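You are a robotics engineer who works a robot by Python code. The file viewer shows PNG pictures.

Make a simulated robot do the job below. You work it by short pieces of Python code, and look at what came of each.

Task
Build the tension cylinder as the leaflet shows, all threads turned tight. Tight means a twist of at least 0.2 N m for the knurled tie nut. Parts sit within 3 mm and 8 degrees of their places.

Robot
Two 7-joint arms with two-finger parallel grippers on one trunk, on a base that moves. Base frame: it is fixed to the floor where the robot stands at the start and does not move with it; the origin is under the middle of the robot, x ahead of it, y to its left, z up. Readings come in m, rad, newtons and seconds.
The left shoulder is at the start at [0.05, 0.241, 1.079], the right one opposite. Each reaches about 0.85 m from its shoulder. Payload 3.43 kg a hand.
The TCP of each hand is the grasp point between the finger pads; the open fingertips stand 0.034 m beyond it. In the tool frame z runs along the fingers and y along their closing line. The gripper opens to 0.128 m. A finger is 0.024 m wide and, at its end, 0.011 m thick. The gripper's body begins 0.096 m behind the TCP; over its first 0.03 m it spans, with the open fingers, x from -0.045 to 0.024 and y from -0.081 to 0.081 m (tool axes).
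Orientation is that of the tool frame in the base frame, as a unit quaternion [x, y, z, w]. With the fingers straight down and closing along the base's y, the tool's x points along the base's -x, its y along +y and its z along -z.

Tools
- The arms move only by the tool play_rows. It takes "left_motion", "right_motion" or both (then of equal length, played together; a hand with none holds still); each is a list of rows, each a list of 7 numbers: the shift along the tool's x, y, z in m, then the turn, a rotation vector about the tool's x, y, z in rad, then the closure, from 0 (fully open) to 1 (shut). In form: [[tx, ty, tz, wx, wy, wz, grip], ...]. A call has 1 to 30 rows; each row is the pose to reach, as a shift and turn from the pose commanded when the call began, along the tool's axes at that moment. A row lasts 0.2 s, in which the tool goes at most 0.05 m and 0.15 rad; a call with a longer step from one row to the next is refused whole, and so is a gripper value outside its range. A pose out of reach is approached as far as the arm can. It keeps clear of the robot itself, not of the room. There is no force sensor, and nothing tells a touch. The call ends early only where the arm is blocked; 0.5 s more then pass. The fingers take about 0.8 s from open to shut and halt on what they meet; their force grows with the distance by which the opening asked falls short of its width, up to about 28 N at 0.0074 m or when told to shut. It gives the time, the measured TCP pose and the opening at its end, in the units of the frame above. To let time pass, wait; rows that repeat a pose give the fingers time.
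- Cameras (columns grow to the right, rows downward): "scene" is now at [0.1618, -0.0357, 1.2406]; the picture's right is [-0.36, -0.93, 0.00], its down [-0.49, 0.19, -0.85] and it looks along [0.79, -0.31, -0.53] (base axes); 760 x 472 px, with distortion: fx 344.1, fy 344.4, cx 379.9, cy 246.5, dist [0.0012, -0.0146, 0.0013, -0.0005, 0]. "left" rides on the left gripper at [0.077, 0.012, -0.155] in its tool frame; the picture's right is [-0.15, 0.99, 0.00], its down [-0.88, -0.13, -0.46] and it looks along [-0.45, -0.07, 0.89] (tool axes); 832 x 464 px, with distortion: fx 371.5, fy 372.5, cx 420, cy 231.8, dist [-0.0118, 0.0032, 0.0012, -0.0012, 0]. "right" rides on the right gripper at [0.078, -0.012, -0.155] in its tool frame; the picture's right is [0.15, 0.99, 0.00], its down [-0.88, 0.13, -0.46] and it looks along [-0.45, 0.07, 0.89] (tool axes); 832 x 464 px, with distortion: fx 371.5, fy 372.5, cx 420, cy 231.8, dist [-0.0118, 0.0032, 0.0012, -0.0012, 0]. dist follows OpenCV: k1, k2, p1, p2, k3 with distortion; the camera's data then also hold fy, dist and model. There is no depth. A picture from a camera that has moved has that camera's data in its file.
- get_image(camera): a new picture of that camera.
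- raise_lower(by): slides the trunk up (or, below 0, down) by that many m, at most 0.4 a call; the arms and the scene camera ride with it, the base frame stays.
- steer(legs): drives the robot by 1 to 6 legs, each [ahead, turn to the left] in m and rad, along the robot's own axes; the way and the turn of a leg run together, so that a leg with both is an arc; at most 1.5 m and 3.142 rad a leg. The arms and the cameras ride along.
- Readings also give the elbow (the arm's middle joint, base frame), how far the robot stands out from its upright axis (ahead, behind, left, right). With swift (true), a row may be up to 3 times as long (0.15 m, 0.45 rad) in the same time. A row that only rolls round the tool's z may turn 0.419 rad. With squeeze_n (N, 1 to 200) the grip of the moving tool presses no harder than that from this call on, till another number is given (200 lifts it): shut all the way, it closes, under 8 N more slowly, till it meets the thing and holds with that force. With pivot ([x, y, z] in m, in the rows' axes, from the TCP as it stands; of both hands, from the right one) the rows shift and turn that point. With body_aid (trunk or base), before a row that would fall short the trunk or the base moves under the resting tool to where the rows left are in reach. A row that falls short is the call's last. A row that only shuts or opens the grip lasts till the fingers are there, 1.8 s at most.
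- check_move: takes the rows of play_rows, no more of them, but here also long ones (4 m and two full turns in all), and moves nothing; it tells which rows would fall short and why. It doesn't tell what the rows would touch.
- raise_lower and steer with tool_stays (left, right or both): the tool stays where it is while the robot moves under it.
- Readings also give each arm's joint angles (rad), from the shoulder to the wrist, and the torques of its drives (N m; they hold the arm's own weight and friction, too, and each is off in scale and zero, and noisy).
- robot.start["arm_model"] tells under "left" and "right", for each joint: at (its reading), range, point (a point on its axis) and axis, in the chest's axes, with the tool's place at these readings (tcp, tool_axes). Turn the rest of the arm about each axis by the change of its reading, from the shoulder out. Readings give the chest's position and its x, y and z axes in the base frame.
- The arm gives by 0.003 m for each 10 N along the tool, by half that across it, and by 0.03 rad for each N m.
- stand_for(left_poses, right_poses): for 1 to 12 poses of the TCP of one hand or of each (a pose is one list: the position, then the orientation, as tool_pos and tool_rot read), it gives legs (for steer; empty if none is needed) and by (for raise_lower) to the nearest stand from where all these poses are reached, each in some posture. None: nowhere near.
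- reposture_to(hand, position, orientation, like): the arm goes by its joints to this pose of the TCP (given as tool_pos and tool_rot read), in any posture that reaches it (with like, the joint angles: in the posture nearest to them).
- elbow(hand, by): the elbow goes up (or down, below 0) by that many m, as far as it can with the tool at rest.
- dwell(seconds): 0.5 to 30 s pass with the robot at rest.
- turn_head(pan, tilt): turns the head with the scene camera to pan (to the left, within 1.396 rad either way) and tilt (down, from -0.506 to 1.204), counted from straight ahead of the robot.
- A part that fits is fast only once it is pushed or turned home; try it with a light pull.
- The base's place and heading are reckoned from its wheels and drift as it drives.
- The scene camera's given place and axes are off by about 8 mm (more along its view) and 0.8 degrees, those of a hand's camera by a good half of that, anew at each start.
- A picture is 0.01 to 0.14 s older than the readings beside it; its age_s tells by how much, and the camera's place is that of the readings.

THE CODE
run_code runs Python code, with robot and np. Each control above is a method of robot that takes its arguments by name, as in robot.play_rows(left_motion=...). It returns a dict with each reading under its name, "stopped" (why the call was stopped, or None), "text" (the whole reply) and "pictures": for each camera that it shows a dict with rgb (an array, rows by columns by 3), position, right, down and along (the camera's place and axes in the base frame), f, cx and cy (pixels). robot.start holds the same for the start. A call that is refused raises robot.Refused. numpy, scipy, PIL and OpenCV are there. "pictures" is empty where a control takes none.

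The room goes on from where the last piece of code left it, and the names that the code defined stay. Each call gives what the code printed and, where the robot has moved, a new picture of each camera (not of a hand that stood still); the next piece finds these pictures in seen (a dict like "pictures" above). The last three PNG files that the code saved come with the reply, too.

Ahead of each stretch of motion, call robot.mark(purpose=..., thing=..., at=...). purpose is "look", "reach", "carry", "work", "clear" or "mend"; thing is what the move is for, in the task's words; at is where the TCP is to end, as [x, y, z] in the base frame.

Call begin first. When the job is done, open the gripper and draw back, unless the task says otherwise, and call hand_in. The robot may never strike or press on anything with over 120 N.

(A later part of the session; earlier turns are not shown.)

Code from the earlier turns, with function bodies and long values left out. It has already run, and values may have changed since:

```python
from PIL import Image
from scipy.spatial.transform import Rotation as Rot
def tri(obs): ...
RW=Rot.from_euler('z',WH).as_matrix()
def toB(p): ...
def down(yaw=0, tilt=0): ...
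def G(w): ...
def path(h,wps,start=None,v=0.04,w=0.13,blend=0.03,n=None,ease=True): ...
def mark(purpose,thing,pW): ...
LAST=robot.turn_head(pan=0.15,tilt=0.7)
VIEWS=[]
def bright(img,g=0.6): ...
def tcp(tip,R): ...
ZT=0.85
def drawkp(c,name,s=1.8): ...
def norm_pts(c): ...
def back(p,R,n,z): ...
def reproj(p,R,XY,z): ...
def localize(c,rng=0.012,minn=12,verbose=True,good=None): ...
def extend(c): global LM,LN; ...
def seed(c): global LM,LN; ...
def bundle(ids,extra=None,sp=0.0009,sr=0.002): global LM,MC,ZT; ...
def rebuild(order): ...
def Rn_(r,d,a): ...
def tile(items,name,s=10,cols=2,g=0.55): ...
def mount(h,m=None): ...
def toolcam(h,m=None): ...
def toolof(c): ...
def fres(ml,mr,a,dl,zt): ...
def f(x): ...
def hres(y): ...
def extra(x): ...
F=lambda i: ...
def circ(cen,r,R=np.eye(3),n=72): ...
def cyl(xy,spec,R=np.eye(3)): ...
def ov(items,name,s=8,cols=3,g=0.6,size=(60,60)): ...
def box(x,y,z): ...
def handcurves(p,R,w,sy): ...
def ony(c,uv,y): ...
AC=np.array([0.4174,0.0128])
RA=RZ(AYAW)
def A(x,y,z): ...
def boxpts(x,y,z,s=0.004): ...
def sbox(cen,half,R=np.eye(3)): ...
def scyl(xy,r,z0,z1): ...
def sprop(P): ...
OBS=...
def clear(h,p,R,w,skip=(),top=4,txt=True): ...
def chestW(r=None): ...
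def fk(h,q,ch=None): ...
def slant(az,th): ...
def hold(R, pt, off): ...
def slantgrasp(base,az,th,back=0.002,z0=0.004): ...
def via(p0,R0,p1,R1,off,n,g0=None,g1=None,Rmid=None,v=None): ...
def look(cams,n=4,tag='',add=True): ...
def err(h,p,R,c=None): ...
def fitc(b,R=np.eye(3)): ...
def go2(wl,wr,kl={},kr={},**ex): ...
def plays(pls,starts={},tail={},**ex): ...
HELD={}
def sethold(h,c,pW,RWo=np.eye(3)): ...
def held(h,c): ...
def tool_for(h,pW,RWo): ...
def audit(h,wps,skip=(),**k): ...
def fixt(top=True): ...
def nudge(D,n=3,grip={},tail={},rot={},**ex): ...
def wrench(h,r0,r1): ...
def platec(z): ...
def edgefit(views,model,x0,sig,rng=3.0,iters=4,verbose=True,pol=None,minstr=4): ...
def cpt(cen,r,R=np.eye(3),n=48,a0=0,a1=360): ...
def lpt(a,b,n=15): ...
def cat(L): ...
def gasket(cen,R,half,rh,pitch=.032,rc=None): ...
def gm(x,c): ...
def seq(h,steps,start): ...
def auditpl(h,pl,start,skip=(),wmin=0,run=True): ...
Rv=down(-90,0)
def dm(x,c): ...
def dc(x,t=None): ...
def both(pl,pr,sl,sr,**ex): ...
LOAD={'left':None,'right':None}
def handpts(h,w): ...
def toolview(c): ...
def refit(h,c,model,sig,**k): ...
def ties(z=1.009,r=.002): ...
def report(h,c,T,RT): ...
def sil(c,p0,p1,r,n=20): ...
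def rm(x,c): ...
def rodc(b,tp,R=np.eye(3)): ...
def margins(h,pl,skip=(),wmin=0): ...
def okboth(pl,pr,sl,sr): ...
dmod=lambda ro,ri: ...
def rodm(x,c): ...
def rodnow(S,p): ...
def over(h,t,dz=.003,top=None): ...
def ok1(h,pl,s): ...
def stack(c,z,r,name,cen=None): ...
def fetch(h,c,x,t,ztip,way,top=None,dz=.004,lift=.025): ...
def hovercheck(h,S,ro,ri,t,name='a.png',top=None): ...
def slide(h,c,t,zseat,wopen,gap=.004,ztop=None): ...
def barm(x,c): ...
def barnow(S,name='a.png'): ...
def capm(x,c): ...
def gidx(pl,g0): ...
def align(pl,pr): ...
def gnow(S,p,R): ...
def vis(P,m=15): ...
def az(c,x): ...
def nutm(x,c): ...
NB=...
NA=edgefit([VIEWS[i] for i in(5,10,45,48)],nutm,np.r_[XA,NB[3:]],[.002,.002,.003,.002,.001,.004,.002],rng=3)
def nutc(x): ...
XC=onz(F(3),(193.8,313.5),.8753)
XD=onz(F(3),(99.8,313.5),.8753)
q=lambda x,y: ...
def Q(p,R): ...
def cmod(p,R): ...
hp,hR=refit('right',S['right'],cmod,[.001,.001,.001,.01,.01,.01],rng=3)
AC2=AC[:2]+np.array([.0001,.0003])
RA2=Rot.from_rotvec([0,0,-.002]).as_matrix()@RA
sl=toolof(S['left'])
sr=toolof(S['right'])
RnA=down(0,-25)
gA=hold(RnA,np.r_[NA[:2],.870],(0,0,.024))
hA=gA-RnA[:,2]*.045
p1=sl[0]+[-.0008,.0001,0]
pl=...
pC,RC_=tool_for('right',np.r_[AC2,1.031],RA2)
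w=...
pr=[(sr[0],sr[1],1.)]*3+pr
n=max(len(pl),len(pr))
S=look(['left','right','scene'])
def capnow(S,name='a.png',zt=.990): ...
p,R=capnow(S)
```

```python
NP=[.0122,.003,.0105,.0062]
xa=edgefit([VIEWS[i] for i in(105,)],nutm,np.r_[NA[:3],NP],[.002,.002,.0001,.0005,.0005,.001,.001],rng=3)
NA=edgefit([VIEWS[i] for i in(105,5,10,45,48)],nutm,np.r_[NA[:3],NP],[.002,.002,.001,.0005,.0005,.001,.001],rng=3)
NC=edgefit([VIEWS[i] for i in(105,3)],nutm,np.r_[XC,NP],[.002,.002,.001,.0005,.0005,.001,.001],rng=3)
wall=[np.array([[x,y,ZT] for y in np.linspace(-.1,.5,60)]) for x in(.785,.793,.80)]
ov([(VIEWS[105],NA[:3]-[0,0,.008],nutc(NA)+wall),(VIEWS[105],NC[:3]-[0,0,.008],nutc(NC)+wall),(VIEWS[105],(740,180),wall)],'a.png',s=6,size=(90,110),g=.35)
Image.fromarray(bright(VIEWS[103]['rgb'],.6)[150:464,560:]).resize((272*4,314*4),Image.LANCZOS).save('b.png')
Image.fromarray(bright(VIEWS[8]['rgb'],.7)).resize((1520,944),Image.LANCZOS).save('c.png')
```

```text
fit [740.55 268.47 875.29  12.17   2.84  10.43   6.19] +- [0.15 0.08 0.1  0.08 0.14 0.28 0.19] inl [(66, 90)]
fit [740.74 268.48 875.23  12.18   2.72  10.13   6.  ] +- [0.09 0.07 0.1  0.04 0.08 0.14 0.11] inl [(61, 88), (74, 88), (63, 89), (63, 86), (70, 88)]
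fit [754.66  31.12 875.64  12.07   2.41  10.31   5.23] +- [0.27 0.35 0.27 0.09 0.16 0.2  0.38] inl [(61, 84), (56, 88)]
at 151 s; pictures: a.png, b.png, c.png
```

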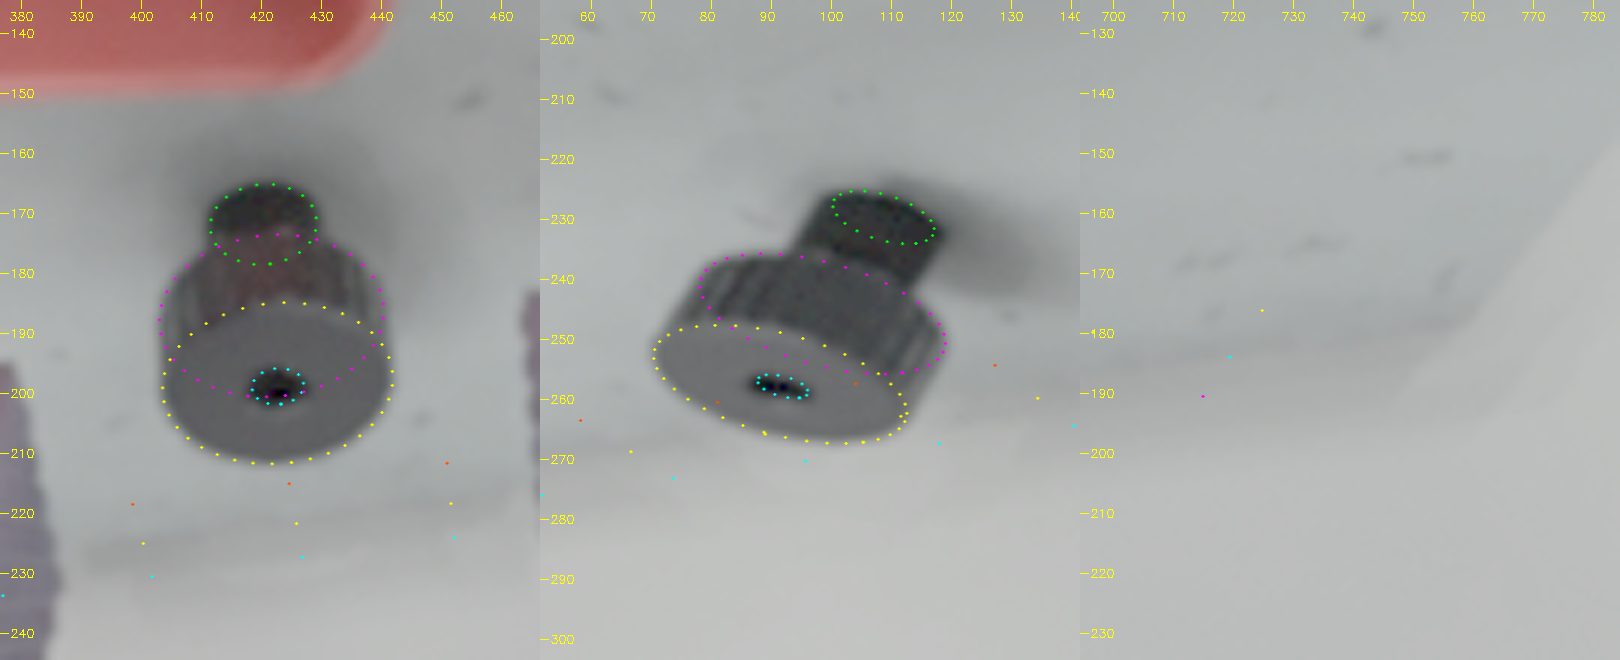

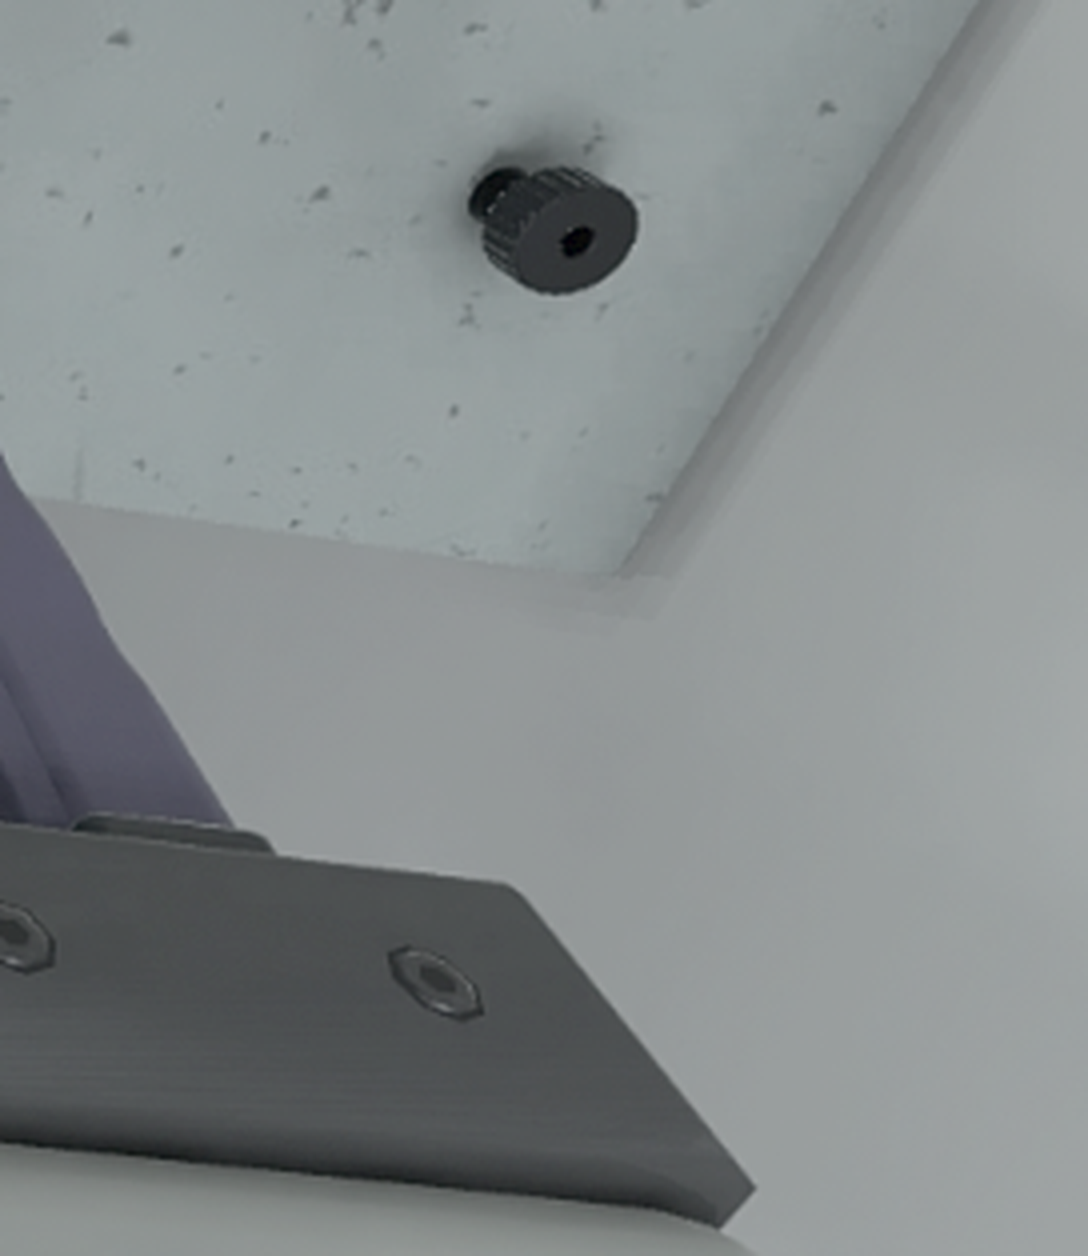

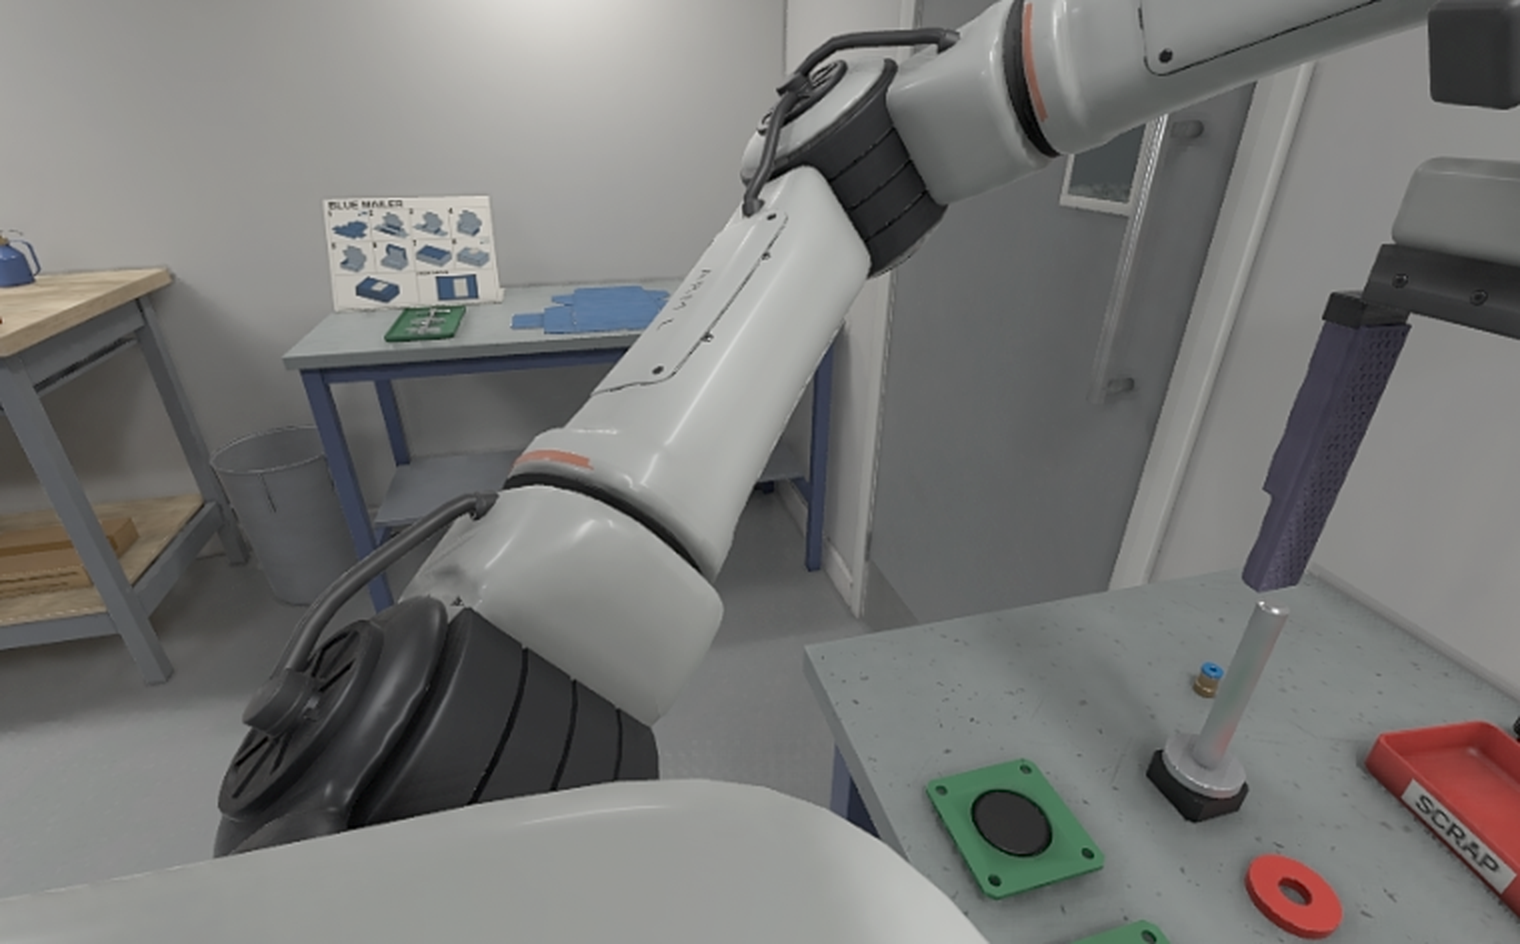

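```python
sl=toolof(S['left']);sr=toolof(S['right'])
p,R=capnow(S);dR=RA2@R.T;b=p-R[:,2]*.0185;bt=np.r_[AC2,1.0115]
pr=path('right',[(bt+dR@(sr[0]-b),dR@sr[1],None,.001)],start=sr,n=6)
gA=hold(RnA,np.r_[NA[:2],.870],(0,0,.027))
pl=path('left',[(gA-RnA[:,2]*.02,RnA,None,.012),(gA,RnA,G(.04),.007)],start=sl,blend=.005)
margins('left',pl)
if okboth(pl,pr,sl,sr):
    mark('carry','cap',pr[-1][0]);both(pl,pr,sl,sr)
    S=look(['left','right','scene']);err('left',gA,RnA,S['left']);p,R=capnow(S)
```

```text
fit [ 420.29   10.95 1031.82    4.9    -2.     -9.48] +- [0.04 0.07 0.16 2.41 2.64 1.22] inl [(166, 223)]
plate bottom minus place mm [ 2.83 -2.06 41.82] mrad [ 4.9 -2.  -4. ]
left 7 rows: tip/nutA 7@6 tip/table 8@6 tip/tray 23@0 finger/tray 27@6 finger/nutA 28@6 tip/wall 52@1
every row is in reach
left W [0.7295 0.269  0.8929] ypr [  0.14 -25.02  -0.02] w 0.0408 q [1.777, 0.377, -2.056, 0.747, 1.861, -1.028, 0.344] tau [16.85, 1.4, 4.29, -2.62, -0.29, 0.58, 0.02] stopped None chest 1.0857
right W [0.4177 0.0071 1.0497] ypr [-90.23   0.34   0.33] w 0.0815 q [2.194, 0.157, -1.735, 1.431, -0.96, 1.6, -0.332] tau [12.13, 3.15, 7.26, -3.05, -0.2, -0.01, 0.0] stopped None chest 1.0857
{'left': 108, 'right': 109, 'scene': 110}
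view 108 left n 100 / 111 rms px 0.24 dpos mm [-2.1  0.9  0.2] drot mrad [-0.2 -0.7 -1.7]
  tool by camera [0.7295 0.2667 0.8942] minus reading [-0.  -2.3  1.3] [-2.7 -3.2 -3.2]
view 109 right n 130 / 137 rms px 0.24 dpos mm [ 1.3 -1.2 -0.8] drot mrad [-0.6 -0.8  0.1]
  tool by camera [0.418  0.0072 1.0501] minus reading [0.3 0.1 0.4] [-1.7 -0.6 -0.3]
view 110 scene n 416 / 432 rms px 0.15 dpos mm [ 0.2 -0.1  0.1] drot mrad [-0.2 -0.3  0.3]
left err mm [ 0.1 -1.7 -0.3] mrad [-3.1 -3.6 -1. ]
fit [ 418.23   12.44 1030.41    3.96   -2.98   -9.65] +- [0.04 0.07 0.16 2.34 2.61 1.2 ] inl [(170, 230)]
plate bottom minus place mm [ 0.78 -0.59 40.41] mrad [ 4.  -3.  -4.2]
at 153 s; pictures: scene, left, a.png, b.png
```

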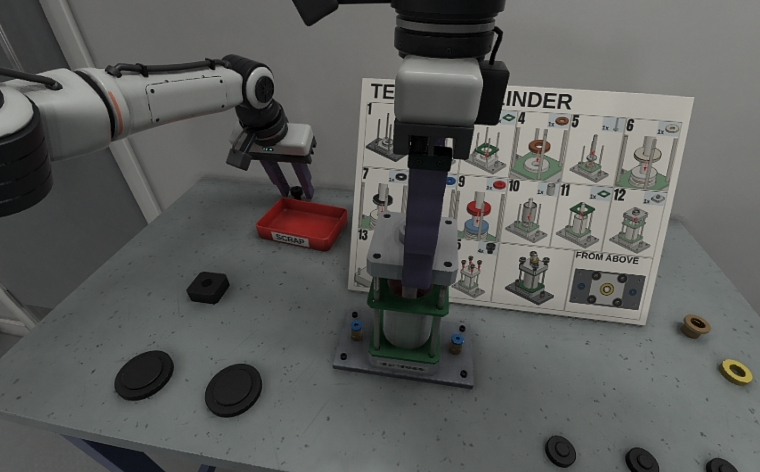

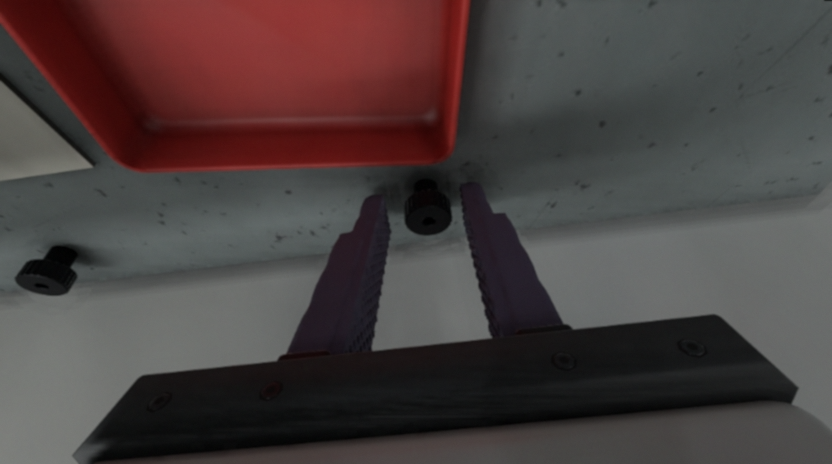

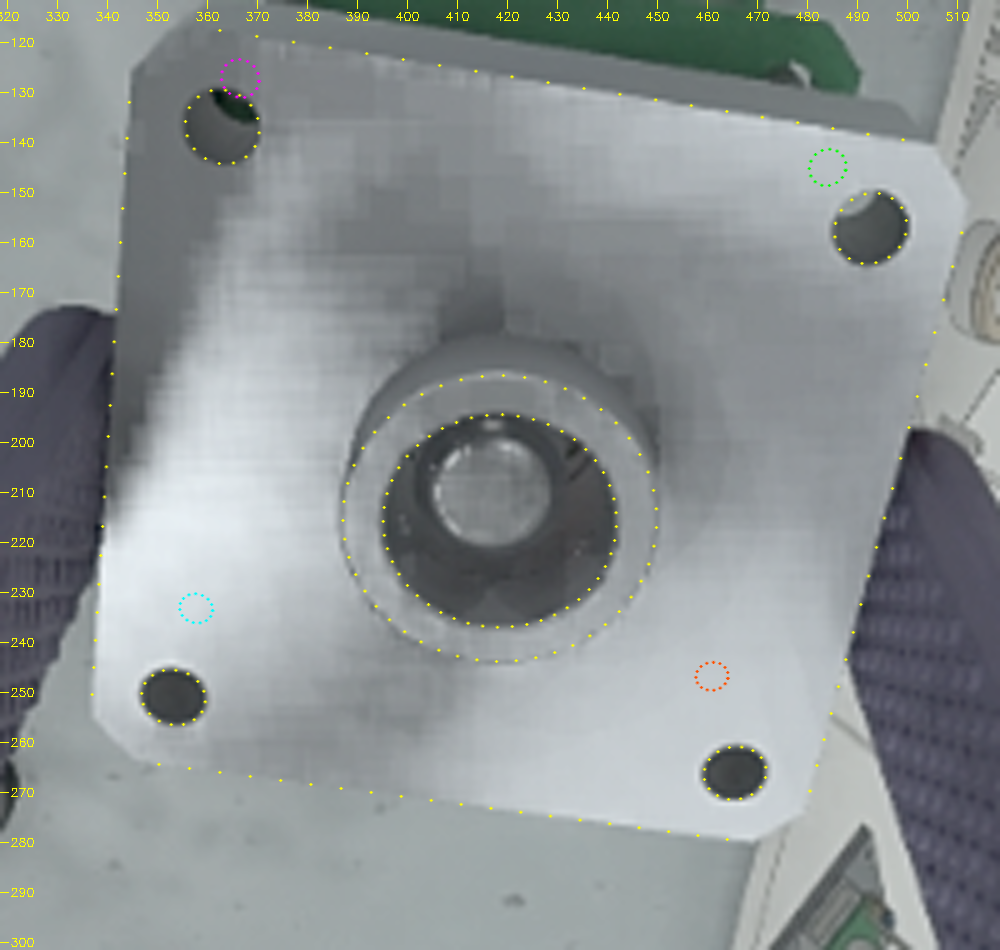

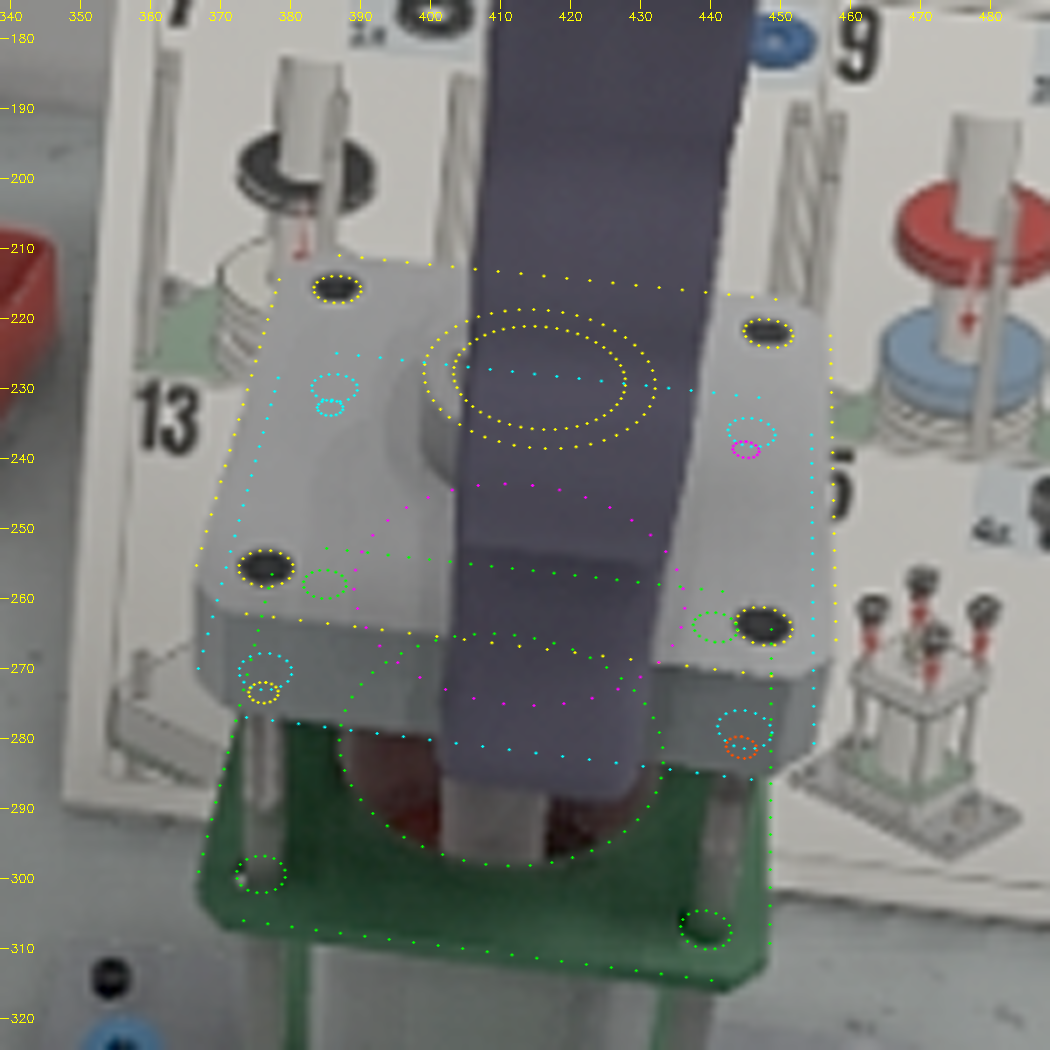

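```python
REFR=LAST
mark('carry','cap',toolof(S['right'])[0]+[-.0008,.0007,-.008])
nudge({'right':[[-.0008,.0008,-.001],[-.0008,.0008,-.008]],'left':[[0,.0017,0],[0,.0017,0]]},n=[3,4],rot={'right':[-.003,.002,.004]},tail={'left':[1.],'right':[1.]})
S=look(['left','right','scene']);err('left',gA,RnA,S['left']);p,R=capnow(S);print(wrench('right',REFR,LAST))
```

```text
left W [0.7309 0.2703 0.8933] ypr [  0.17 -24.95  -0.18] w 0.0237 q [1.775, 0.379, -2.053, 0.742, 1.861, -1.031, 0.337] tau [17.1, 1.19, 3.93, -2.76, -0.21, 0.46, -0.03] stopped None chest 1.0857
right W [0.4152 0.0095 1.0405] ypr [-89.87  -0.31   0.08] w 0.0815 q [2.183, 0.152, -1.74, 1.442, -0.967, 1.595, -0.328] tau [12.78, 2.31, 7.79, -2.19, 0.36, 0.35, -0.1] stopped None chest 1.0857
{'left': 111, 'right': 112, 'scene': 113}
view 111 left n 101 / 105 rms px 0.28 dpos mm [-0.1 -0.2 -0.8] drot mrad [-2.3 -3.3 -1.4]
  tool by camera [0.7298 0.2691 0.8942] minus reading [-1.1 -1.2  0.9] [-0.2 -3.4 -1.9]
view 112 right n 121 / 126 rms px 0.23 dpos mm [ 1.9 -0.5  0.2] drot mrad [0.3 0.4 0.4]
  tool by camera [0.4167 0.0079 1.042 ] minus reading [ 1.5 -1.6  1.5] [-0.2 -0.2 -0.5]
view 113 scene n 417 / 430 rms px 0.15 dpos mm [ 0.1 -0.1  0. ] drot mrad [-0.1 -0.4  0.3]
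left err mm [ 0.5  0.6 -0.2] mrad [-3.  -2.5 -0.3]
fit [ 416.77   12.96 1022.19   -8.55    4.32   -4.03] +- [0.04 0.07 0.16 2.52 2.75 1.22] inl [(146, 229)]
plate bottom minus place mm [-0.81 -0.3  32.19] mrad [-8.5  4.3  1.5]
[-2.854  -0.2922  1.071  -0.0723 -0.0834  0.1067]
at 155 s; pictures: scene, right, left, a.png, b.png
```

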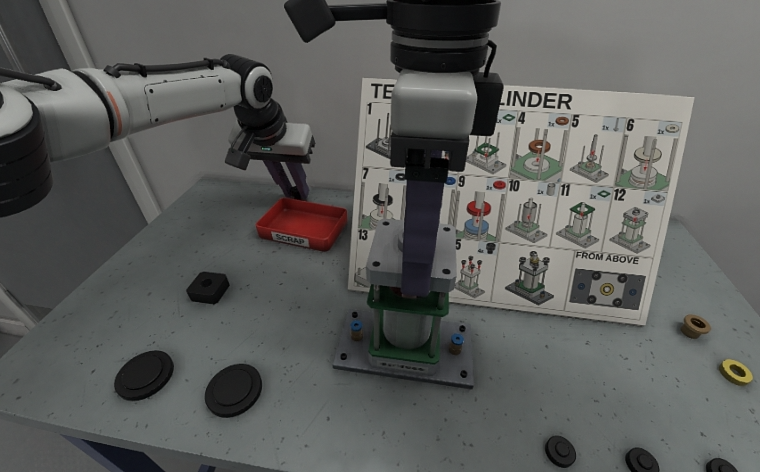

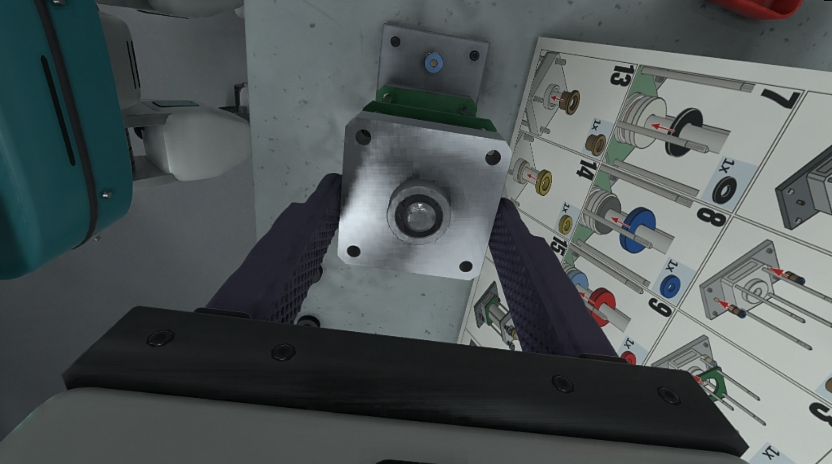

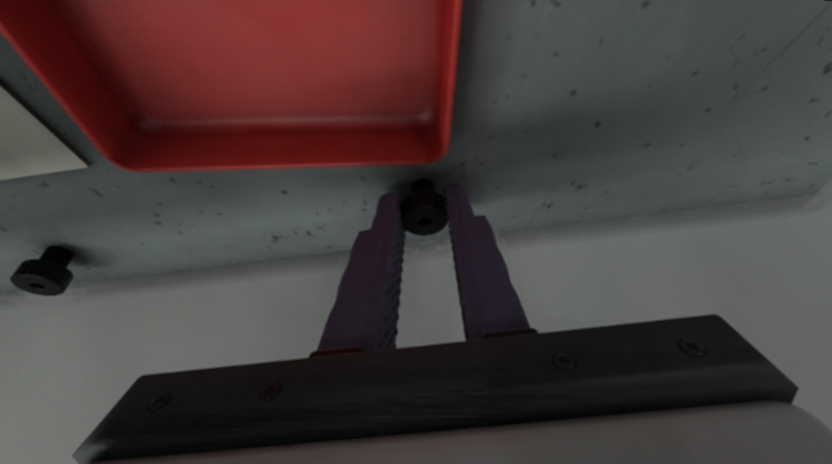

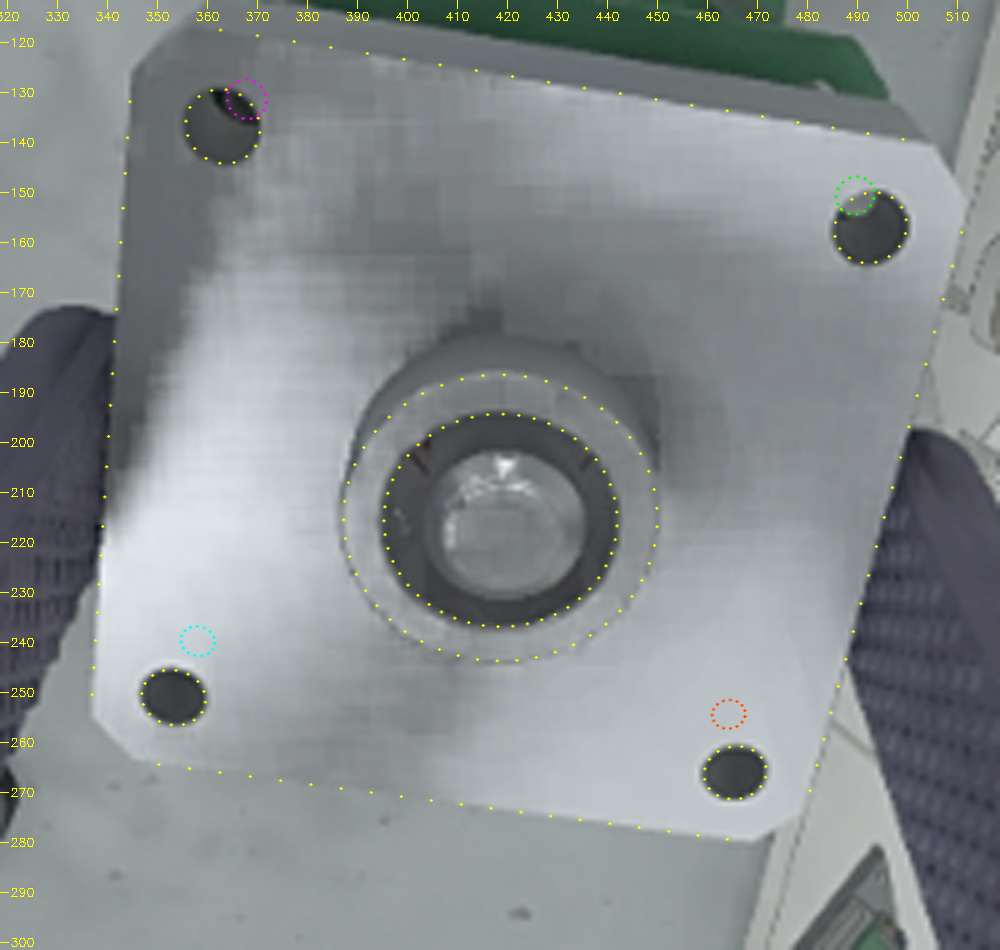

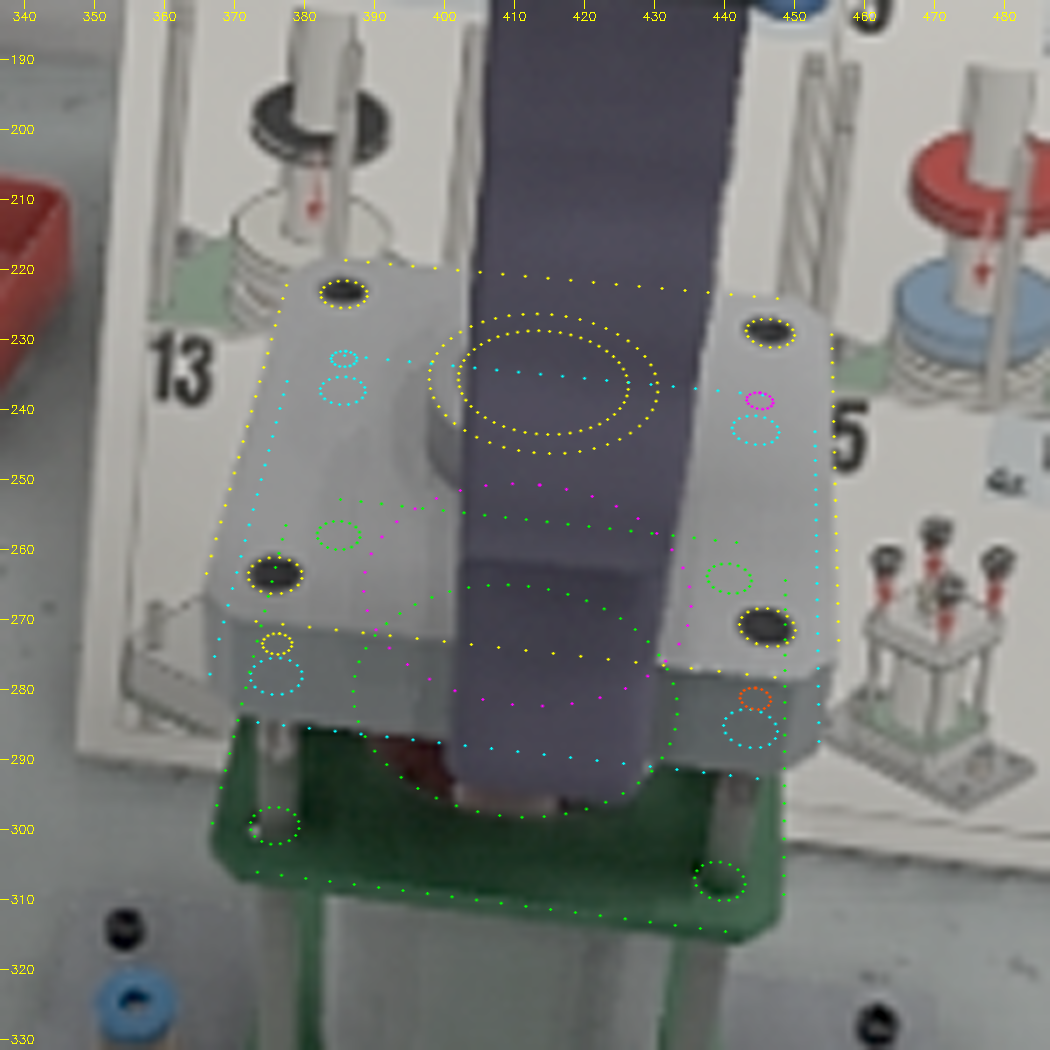

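```python
mark('carry','cap',toolof(S['right'])[0]+[.0008,0,-.018])
nudge({'right':[[.0013,0,-.003],[.0013,0,-.0135],[.0013,0,-.018]]},n=[2,3,3],rot={'right':[.003,0,0]})
S=look(['right','scene']);p,R=capnow(S);print(wrench('right',REFR,LAST))
```

```text
right W [0.4154 0.0098 1.0271] ypr [-89.97   0.04   0.16] w 0.0815 q [2.161, 0.159, -1.752, 1.475, -0.988, 1.56, -0.314] tau [11.58, 1.94, 5.91, -2.1, -0.19, -0.21, -0.03] stopped None chest 1.0858
{'right': 114, 'scene': 115}
view 114 right n 104 / 109 rms px 0.25 dpos mm [ 0.9 -1.8 -0.4] drot mrad [-1.7  1.5 -1.3]
  tool by camera [0.4171 0.0082 1.0264] minus reading [ 1.6 -1.7 -0.7] [-1.6  0.9  0.9]
view 115 scene n 416 / 423 rms px 0.15 dpos mm [ 0.3 -0.1  0. ] drot mrad [-0.1 -0.1  0.3]
fit [ 417.15   13.37 1006.46   -6.26    3.44   -3.96] +- [0.04 0.07 0.16 2.5  2.86 1.26] inl [(137, 203)]
plate bottom minus place mm [-0.42  0.16 16.46] mrad [-6.2  3.5  1.5]
[-0.0905  0.7428 -4.3523 -0.0526 -0.0812  0.0319]
at 157 s; pictures: scene, right, a.png, b.png
```

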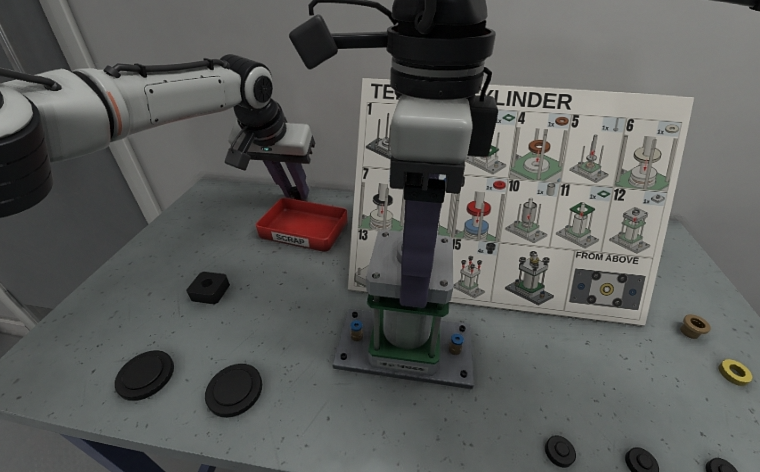

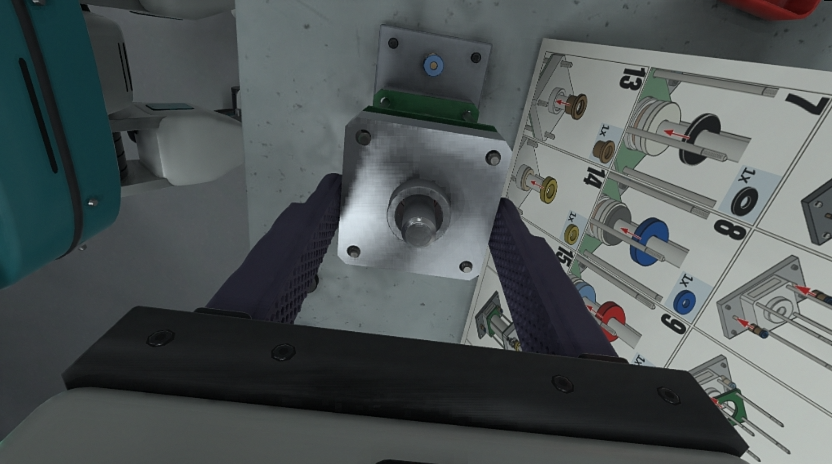

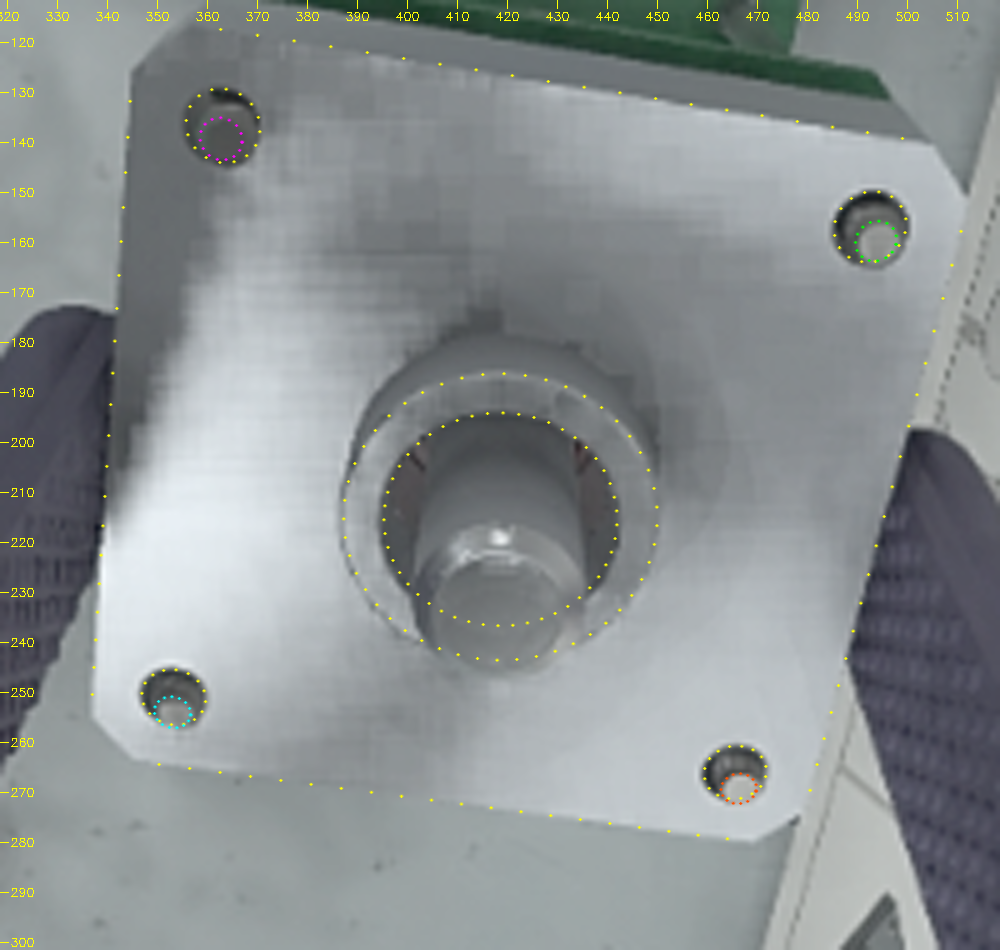

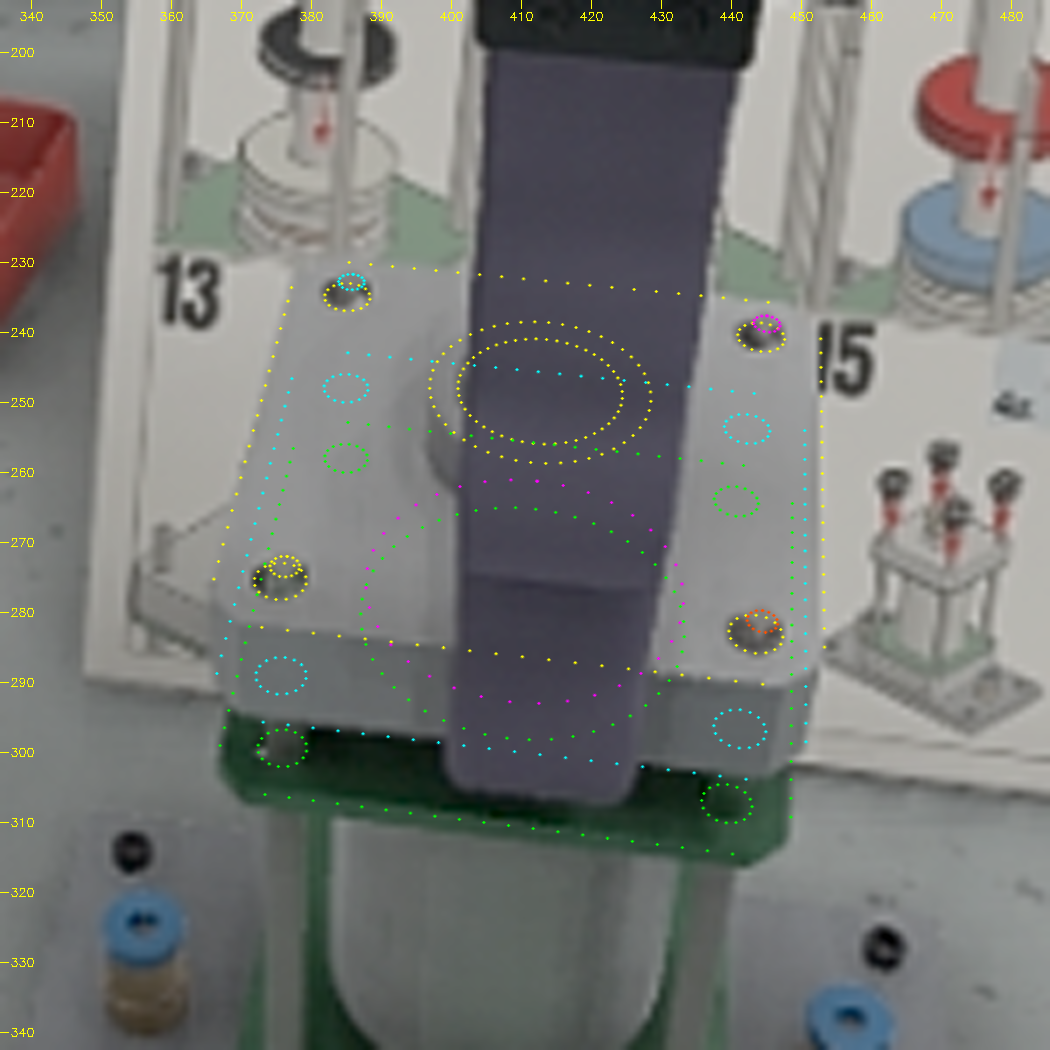

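```python
mark('carry','cap',toolof(S['right'])[0]+[.0004,0,-.002])
nudge({'right':[.0012,-.0003,0]},n=4)
S=look(['right','scene']);p,R=capnow(S);print(wrench('right',REFR,LAST))
```

```text
right W [0.4182 0.0083 1.0239] ypr [-89.72   0.06  -0.1 ] w 0.0815 q [2.154, 0.162, -1.756, 1.473, -0.99, 1.559, -0.319] tau [12.57, 2.56, 6.83, -3.64, -0.65, -0.17, -0.12] stopped None chest 1.0857
{'right': 116, 'scene': 117}
view 116 right n 106 / 111 rms px 0.23 dpos mm [ 1.3 -0.4 -0. ] drot mrad [-0.3 -1.7 -0.1]
  tool by camera [0.4184 0.0071 1.0238] minus reading [ 0.2 -1.2 -0.1] [-1.1 -0.5 -2.3]
view 117 scene n 410 / 422 rms px 0.15 dpos mm [ 0.2 -0.1 -0. ] drot mrad [-0.1 -0.4  0.3]
fit [ 418.4    12.28 1003.77   -5.49    5.7    -2.93] +- [0.04 0.08 0.17 2.62 3.04 1.36] inl [(123, 201)]
plate bottom minus place mm [ 0.8  -0.92 13.77] mrad [-5.5  5.7  2.6]
[ 1.8857  0.4165 -0.3244 -0.083  -0.0017  0.1156]
at 158 s; pictures: scene, a.png, b.png
```

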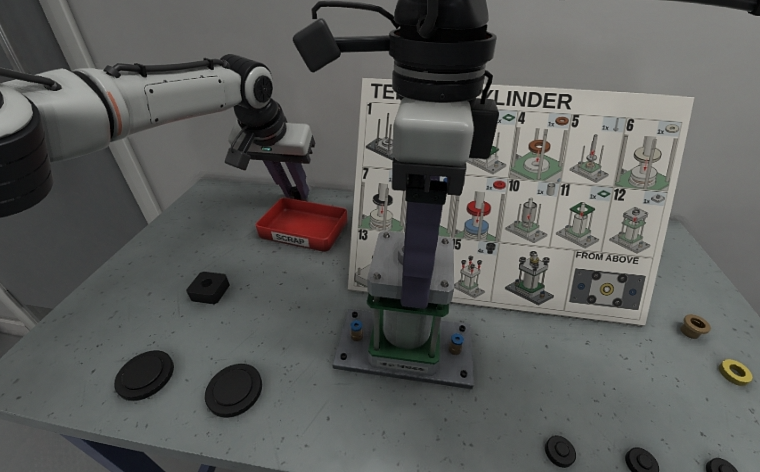

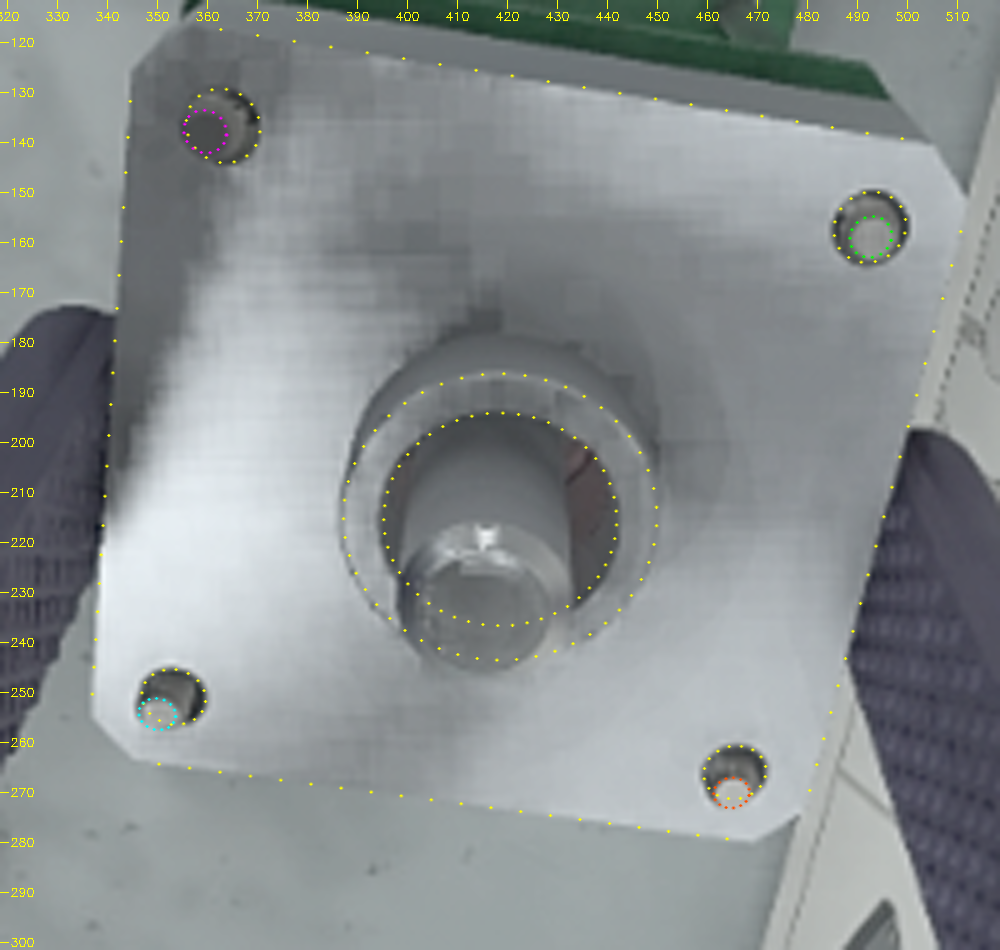

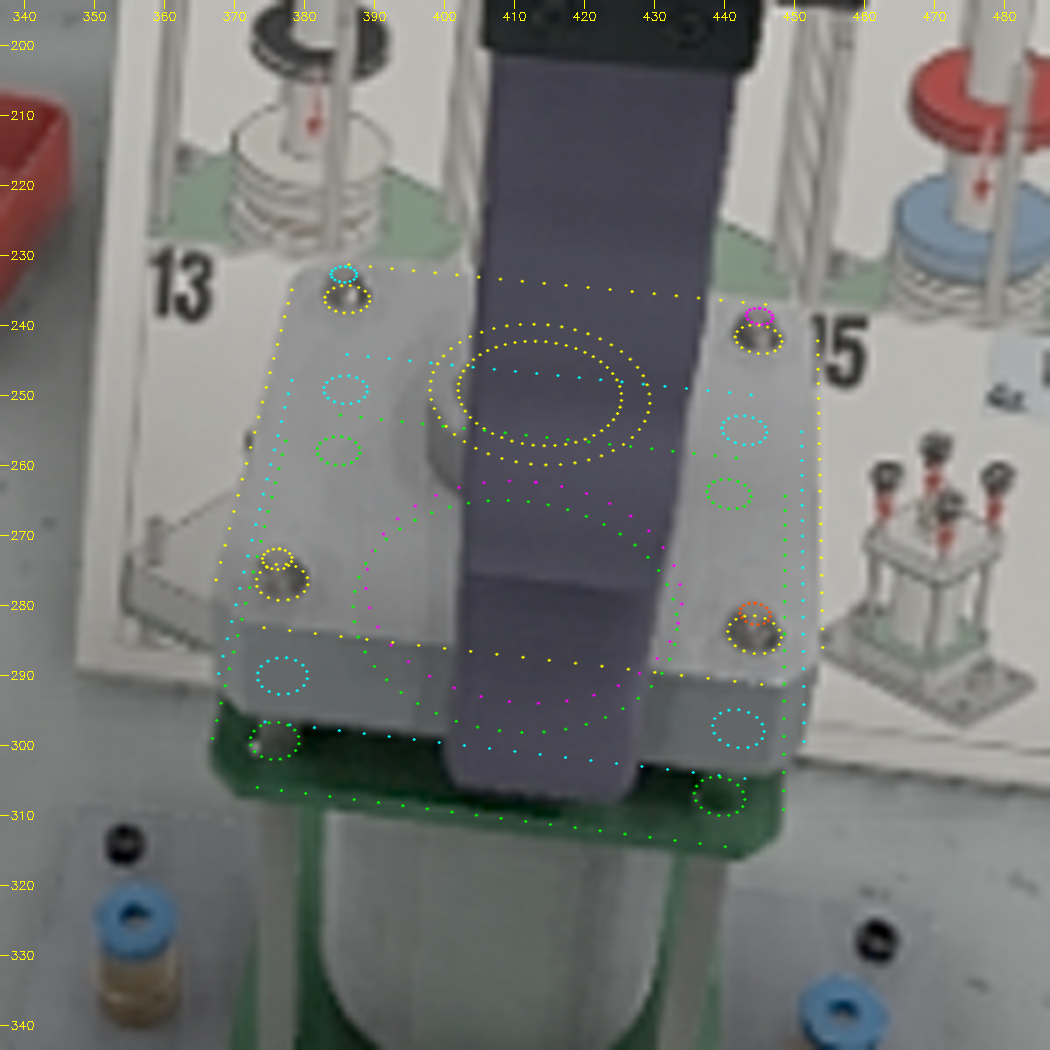

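```python
mark('carry','cap',toolof(S['right'])[0]+[-.0005,.0005,-.01])
nudge({'right':[[-.0007,.0005,-.002],[-.0007,.0005,-.010]]},n=[2,4])
S=look(['right','scene']);p,R=capnow(S);print(wrench('right',REFR,LAST))
```

```text
right W [0.4185 0.009  1.0132] ypr [-89.72   0.16  -0.04] w 0.0815 q [2.14, 0.162, -1.763, 1.491, -1.004, 1.538, -0.309] tau [12.58, 2.73, 7.39, -3.04, -0.24, 0.02, -0.06] stopped None chest 1.0857
{'right': 118, 'scene': 119}
view 118 right n 96 / 98 rms px 0.25 dpos mm [ 1.7 -0.8 -0.2] drot mrad [-0.9  0.4 -1.5]
  tool by camera [0.4185 0.0082 1.0138] minus reading [ 0.  -0.7  0.6] [-3.1  0.  -2.9]
view 119 scene n 415 / 425 rms px 0.15 dpos mm [ 0.2 -0.1  0. ] drot mrad [-0.2 -0.2  0.3]
fit [418.47  13.39 993.84  -4.26   1.63  -2.71] +- [0.04 0.07 0.16 2.53 3.01 1.27] inl [(131, 204)]
plate bottom minus place mm [0.94 0.21 3.84] mrad [-4.3  1.6  2.8]
[-0.0878  0.1229  0.5412 -0.0572 -0.0395  0.0634]
at 159 s; pictures: scene, right, a.png, b.png
```

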